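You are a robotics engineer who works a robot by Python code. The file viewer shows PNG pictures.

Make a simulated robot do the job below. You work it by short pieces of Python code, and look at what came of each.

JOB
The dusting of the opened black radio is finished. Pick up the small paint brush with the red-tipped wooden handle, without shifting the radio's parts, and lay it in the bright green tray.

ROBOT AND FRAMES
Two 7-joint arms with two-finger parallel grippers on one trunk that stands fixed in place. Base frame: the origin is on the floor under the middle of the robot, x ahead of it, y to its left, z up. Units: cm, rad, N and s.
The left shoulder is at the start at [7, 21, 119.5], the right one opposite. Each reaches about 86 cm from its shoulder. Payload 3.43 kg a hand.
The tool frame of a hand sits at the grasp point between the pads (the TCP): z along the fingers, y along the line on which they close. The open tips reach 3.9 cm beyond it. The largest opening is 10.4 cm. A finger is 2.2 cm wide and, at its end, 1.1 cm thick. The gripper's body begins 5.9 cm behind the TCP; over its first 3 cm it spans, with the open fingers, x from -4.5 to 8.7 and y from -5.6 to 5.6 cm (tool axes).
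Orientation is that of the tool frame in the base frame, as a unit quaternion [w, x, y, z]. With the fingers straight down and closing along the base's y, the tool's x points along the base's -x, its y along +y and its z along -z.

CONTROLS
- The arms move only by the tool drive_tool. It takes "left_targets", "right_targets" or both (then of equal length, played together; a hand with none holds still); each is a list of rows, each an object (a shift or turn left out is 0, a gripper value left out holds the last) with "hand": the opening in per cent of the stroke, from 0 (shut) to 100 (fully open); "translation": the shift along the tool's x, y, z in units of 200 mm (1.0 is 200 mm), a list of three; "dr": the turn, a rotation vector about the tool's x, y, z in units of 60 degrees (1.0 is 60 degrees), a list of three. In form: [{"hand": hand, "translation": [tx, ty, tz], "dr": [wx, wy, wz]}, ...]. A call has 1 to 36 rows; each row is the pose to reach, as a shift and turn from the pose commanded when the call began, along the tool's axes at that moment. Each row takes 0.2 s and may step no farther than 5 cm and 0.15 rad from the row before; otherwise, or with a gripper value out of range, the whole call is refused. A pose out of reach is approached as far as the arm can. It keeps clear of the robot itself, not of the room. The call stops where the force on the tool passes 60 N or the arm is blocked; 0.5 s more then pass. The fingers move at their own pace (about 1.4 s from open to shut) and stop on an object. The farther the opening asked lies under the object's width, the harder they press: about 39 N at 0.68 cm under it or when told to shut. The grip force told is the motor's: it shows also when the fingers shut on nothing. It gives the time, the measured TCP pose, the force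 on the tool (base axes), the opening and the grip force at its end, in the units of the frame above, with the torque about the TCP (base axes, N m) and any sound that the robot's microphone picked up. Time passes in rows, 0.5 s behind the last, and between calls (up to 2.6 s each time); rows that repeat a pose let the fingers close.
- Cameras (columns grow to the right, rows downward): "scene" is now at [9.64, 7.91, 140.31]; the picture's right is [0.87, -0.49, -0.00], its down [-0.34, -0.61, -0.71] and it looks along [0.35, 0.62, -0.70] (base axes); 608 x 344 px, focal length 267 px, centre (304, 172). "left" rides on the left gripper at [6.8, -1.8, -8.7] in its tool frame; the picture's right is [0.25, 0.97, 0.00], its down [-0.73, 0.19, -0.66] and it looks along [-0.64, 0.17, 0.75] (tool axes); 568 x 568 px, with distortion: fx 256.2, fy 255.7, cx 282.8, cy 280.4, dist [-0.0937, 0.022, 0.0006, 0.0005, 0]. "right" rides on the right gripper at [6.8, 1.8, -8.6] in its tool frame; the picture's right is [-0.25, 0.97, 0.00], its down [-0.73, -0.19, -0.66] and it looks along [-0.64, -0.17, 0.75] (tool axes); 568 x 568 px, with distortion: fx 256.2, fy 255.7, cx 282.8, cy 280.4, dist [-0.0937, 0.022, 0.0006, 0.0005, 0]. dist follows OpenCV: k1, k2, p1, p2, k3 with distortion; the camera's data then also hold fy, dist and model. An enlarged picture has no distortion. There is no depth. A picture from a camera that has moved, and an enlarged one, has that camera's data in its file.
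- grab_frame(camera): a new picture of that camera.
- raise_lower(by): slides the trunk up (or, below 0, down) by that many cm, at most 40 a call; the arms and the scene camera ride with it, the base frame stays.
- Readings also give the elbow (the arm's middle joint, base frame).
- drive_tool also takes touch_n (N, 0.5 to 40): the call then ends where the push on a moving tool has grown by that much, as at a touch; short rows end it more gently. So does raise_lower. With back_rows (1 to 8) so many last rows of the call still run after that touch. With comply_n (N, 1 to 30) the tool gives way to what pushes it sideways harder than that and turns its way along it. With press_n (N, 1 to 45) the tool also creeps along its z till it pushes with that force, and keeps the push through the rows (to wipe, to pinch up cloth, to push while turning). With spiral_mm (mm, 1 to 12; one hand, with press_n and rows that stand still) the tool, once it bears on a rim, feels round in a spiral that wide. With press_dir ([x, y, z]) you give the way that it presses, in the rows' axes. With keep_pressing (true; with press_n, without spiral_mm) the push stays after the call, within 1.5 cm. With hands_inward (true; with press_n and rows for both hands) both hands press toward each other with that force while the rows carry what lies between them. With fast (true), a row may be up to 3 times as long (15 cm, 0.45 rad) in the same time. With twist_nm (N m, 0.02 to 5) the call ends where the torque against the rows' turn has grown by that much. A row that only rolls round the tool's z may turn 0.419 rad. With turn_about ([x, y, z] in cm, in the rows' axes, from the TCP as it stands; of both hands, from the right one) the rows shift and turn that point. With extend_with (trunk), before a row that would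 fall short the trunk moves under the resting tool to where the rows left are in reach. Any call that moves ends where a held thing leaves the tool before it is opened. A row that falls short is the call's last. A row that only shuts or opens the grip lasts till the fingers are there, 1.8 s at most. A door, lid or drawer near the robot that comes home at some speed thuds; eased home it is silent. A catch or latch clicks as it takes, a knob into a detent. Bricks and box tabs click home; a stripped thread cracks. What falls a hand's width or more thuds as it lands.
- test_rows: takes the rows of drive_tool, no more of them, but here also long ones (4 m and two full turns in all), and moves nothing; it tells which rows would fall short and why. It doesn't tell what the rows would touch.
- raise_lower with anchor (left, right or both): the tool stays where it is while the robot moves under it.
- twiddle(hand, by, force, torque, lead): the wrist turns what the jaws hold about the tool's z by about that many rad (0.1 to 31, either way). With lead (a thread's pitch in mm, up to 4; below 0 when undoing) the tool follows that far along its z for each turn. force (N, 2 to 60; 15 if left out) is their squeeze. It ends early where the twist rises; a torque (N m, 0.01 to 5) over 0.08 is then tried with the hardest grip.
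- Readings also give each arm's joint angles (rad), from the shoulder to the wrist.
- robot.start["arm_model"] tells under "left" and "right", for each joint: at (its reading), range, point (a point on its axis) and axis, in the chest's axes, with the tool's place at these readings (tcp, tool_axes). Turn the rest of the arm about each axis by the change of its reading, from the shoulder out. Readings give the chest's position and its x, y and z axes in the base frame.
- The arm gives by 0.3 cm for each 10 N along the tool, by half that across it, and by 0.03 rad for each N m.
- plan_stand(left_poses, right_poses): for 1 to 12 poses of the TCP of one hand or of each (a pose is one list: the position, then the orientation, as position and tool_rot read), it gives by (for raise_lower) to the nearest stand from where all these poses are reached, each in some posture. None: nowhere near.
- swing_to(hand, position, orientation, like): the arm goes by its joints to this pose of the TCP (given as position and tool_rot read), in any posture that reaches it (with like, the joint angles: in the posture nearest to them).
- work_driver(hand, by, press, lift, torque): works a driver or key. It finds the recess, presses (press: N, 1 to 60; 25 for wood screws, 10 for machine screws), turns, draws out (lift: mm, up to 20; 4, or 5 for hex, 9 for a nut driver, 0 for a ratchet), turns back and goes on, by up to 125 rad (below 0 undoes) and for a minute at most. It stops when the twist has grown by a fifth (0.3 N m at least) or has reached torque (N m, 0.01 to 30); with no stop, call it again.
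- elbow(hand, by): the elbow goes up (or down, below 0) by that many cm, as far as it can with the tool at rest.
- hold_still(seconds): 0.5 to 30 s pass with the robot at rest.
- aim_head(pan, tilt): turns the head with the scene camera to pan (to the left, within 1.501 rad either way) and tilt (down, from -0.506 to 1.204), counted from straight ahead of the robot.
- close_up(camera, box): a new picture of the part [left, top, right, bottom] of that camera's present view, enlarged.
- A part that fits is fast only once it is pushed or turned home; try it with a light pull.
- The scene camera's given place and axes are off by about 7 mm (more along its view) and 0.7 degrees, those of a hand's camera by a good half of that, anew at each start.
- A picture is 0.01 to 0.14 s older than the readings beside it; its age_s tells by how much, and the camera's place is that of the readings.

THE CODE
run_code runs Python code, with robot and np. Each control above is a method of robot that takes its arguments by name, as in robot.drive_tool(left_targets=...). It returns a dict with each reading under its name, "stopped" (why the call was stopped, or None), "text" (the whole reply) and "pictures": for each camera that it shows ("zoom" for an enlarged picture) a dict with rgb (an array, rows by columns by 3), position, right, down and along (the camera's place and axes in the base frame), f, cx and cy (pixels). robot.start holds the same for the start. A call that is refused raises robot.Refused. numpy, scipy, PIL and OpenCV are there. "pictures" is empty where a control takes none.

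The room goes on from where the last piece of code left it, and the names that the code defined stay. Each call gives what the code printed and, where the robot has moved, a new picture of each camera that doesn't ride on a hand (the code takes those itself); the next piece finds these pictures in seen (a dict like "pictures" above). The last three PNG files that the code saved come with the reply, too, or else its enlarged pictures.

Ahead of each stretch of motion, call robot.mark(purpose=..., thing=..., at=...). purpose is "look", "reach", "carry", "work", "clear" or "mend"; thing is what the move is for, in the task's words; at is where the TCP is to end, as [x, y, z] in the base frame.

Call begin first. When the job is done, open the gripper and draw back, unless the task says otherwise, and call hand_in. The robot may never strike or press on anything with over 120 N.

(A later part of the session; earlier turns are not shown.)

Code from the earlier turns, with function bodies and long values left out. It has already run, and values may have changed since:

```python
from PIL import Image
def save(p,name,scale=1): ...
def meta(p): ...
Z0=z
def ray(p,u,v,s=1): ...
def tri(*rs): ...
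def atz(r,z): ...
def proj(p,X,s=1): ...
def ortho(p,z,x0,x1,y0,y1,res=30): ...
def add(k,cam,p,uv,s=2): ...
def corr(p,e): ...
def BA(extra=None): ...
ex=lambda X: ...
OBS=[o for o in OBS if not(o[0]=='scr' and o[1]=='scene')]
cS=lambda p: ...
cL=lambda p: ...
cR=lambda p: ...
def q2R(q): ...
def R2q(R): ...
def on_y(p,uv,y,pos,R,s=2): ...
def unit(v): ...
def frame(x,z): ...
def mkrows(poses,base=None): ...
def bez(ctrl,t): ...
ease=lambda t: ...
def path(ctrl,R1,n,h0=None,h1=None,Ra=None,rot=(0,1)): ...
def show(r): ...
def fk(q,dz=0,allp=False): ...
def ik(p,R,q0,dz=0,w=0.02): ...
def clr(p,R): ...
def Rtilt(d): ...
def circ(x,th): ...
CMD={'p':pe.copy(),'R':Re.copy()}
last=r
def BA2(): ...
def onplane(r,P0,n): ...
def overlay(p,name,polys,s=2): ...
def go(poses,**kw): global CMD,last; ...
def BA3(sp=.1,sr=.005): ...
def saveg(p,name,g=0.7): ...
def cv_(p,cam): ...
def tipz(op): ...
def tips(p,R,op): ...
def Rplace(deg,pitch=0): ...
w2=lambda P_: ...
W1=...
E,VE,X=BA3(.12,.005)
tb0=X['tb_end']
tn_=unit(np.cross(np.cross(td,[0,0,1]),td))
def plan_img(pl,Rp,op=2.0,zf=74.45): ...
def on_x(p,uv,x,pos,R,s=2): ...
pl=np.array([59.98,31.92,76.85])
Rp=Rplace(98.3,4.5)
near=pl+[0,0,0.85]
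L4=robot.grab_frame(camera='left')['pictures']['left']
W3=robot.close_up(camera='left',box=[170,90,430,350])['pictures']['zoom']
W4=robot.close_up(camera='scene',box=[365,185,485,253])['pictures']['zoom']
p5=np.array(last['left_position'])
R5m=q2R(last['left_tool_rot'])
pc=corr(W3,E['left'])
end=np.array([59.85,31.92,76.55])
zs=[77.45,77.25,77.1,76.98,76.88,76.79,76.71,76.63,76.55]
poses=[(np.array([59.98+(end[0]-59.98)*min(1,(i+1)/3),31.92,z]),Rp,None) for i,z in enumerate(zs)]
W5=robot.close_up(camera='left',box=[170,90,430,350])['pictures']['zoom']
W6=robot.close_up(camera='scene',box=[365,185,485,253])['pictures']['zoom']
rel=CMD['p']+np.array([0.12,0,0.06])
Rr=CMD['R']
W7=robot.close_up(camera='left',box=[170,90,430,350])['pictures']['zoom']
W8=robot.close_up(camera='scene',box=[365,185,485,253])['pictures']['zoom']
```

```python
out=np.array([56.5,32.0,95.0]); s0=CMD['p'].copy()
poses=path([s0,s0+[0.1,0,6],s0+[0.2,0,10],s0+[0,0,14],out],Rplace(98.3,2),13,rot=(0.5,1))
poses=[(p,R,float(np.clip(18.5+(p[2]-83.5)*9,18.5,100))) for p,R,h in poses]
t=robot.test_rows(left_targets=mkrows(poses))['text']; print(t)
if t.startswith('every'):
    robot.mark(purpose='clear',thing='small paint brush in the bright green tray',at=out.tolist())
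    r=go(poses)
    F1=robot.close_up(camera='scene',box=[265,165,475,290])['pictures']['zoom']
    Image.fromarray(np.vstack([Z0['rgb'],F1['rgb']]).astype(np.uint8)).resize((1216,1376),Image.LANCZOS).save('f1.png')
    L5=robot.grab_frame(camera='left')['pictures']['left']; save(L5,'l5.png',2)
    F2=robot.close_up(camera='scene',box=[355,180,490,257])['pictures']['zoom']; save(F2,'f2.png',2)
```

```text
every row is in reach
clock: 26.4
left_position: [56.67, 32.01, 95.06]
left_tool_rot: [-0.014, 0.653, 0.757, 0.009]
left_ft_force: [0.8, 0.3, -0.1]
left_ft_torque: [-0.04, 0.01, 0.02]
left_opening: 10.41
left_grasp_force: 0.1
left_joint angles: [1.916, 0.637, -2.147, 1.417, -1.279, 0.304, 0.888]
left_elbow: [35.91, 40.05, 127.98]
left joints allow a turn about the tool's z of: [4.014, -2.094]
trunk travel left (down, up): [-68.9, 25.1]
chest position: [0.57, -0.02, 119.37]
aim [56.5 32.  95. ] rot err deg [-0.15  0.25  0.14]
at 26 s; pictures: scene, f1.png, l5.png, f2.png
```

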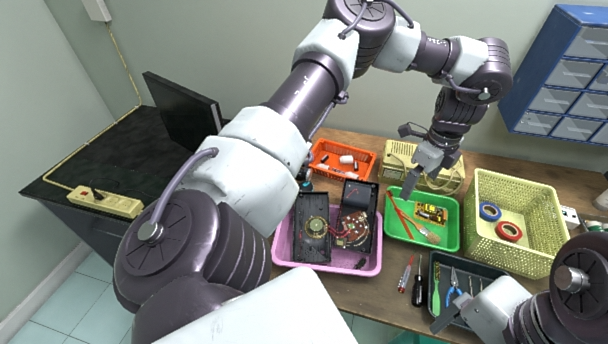

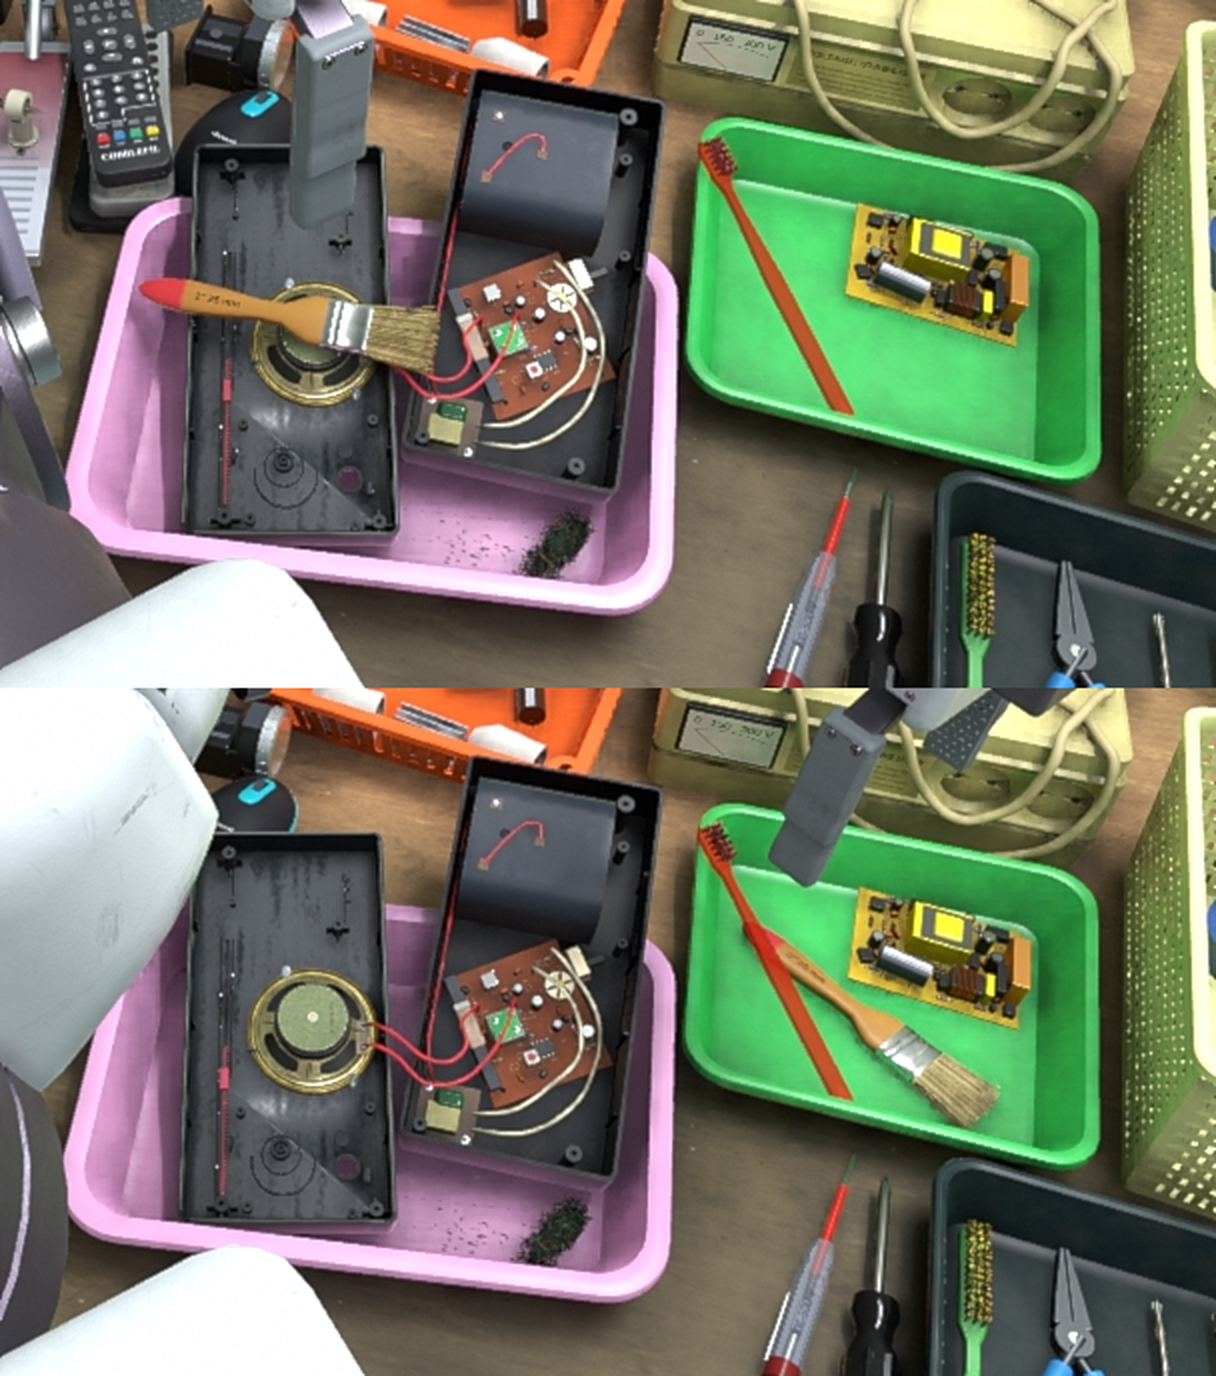

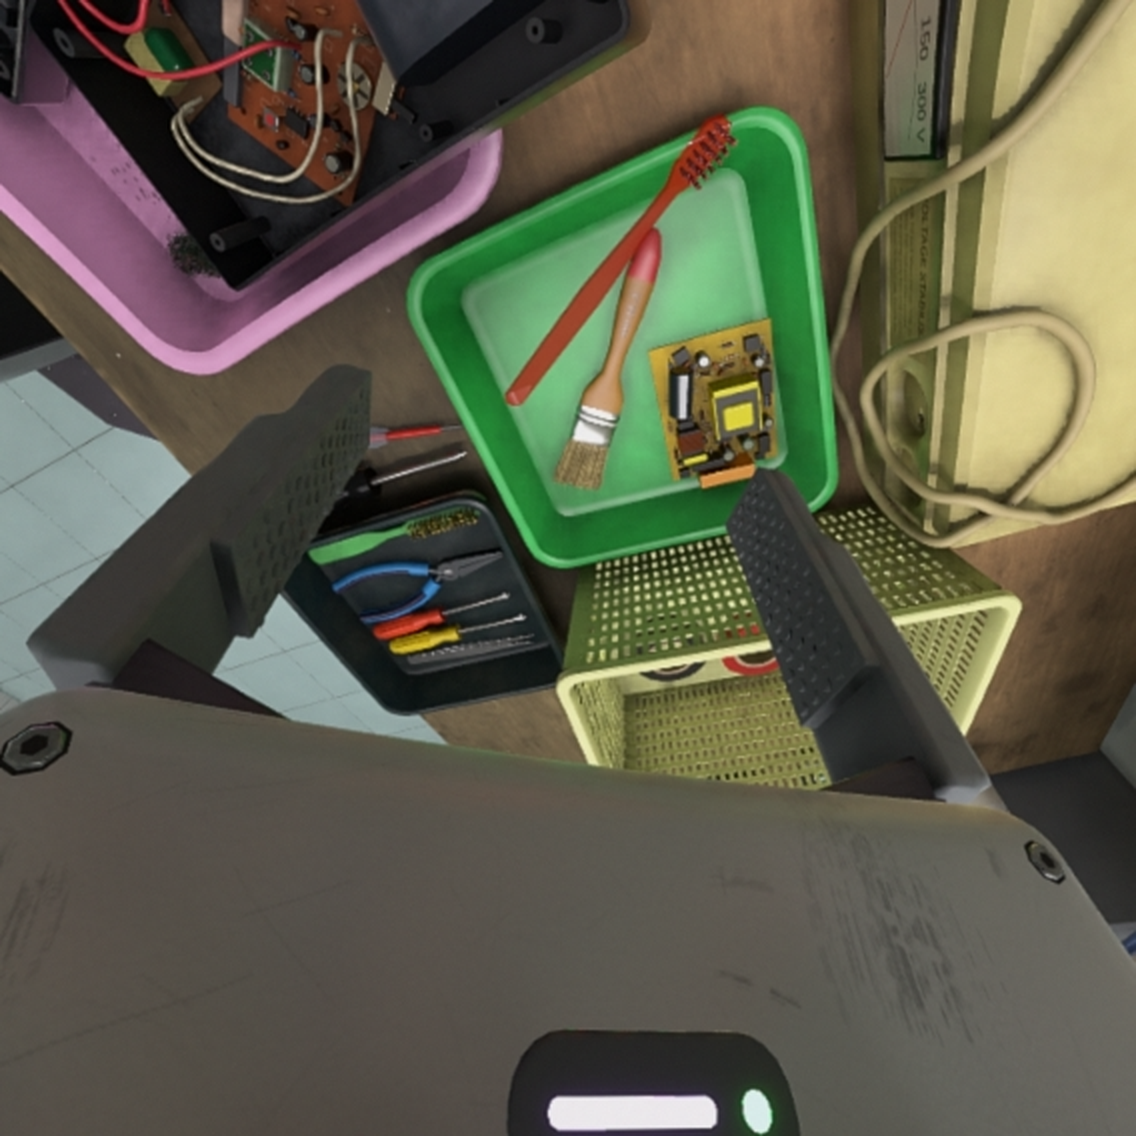

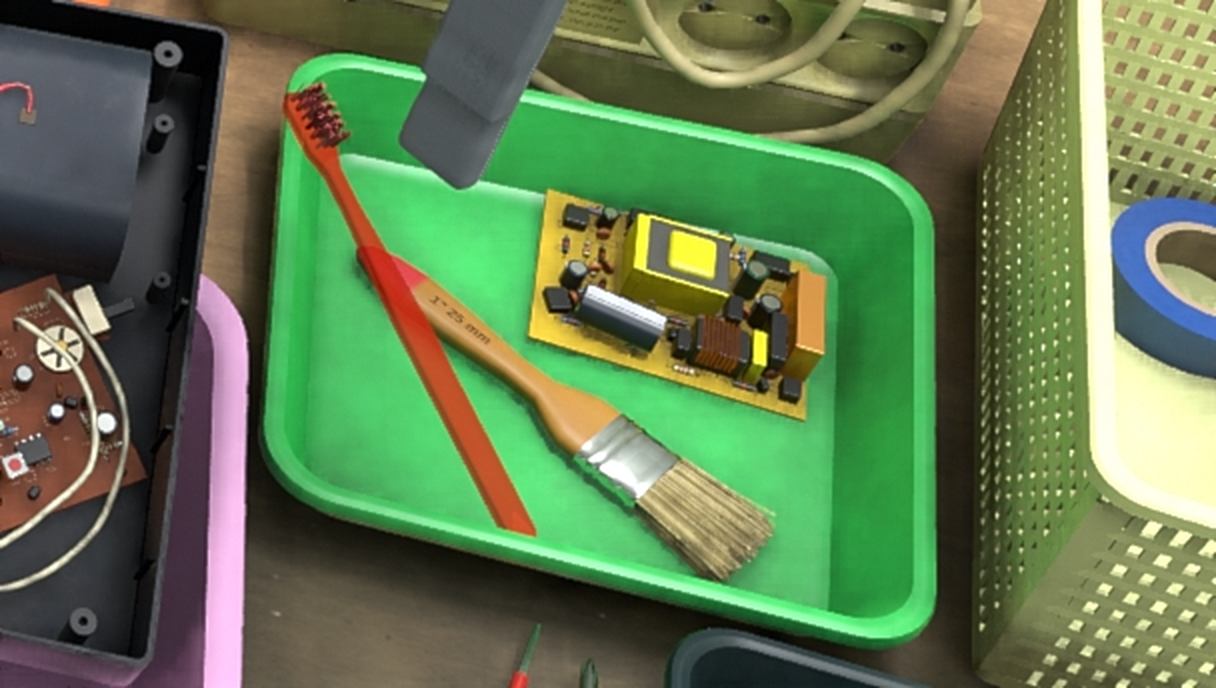

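Request:
hand_in()

```text
Handed in.
```

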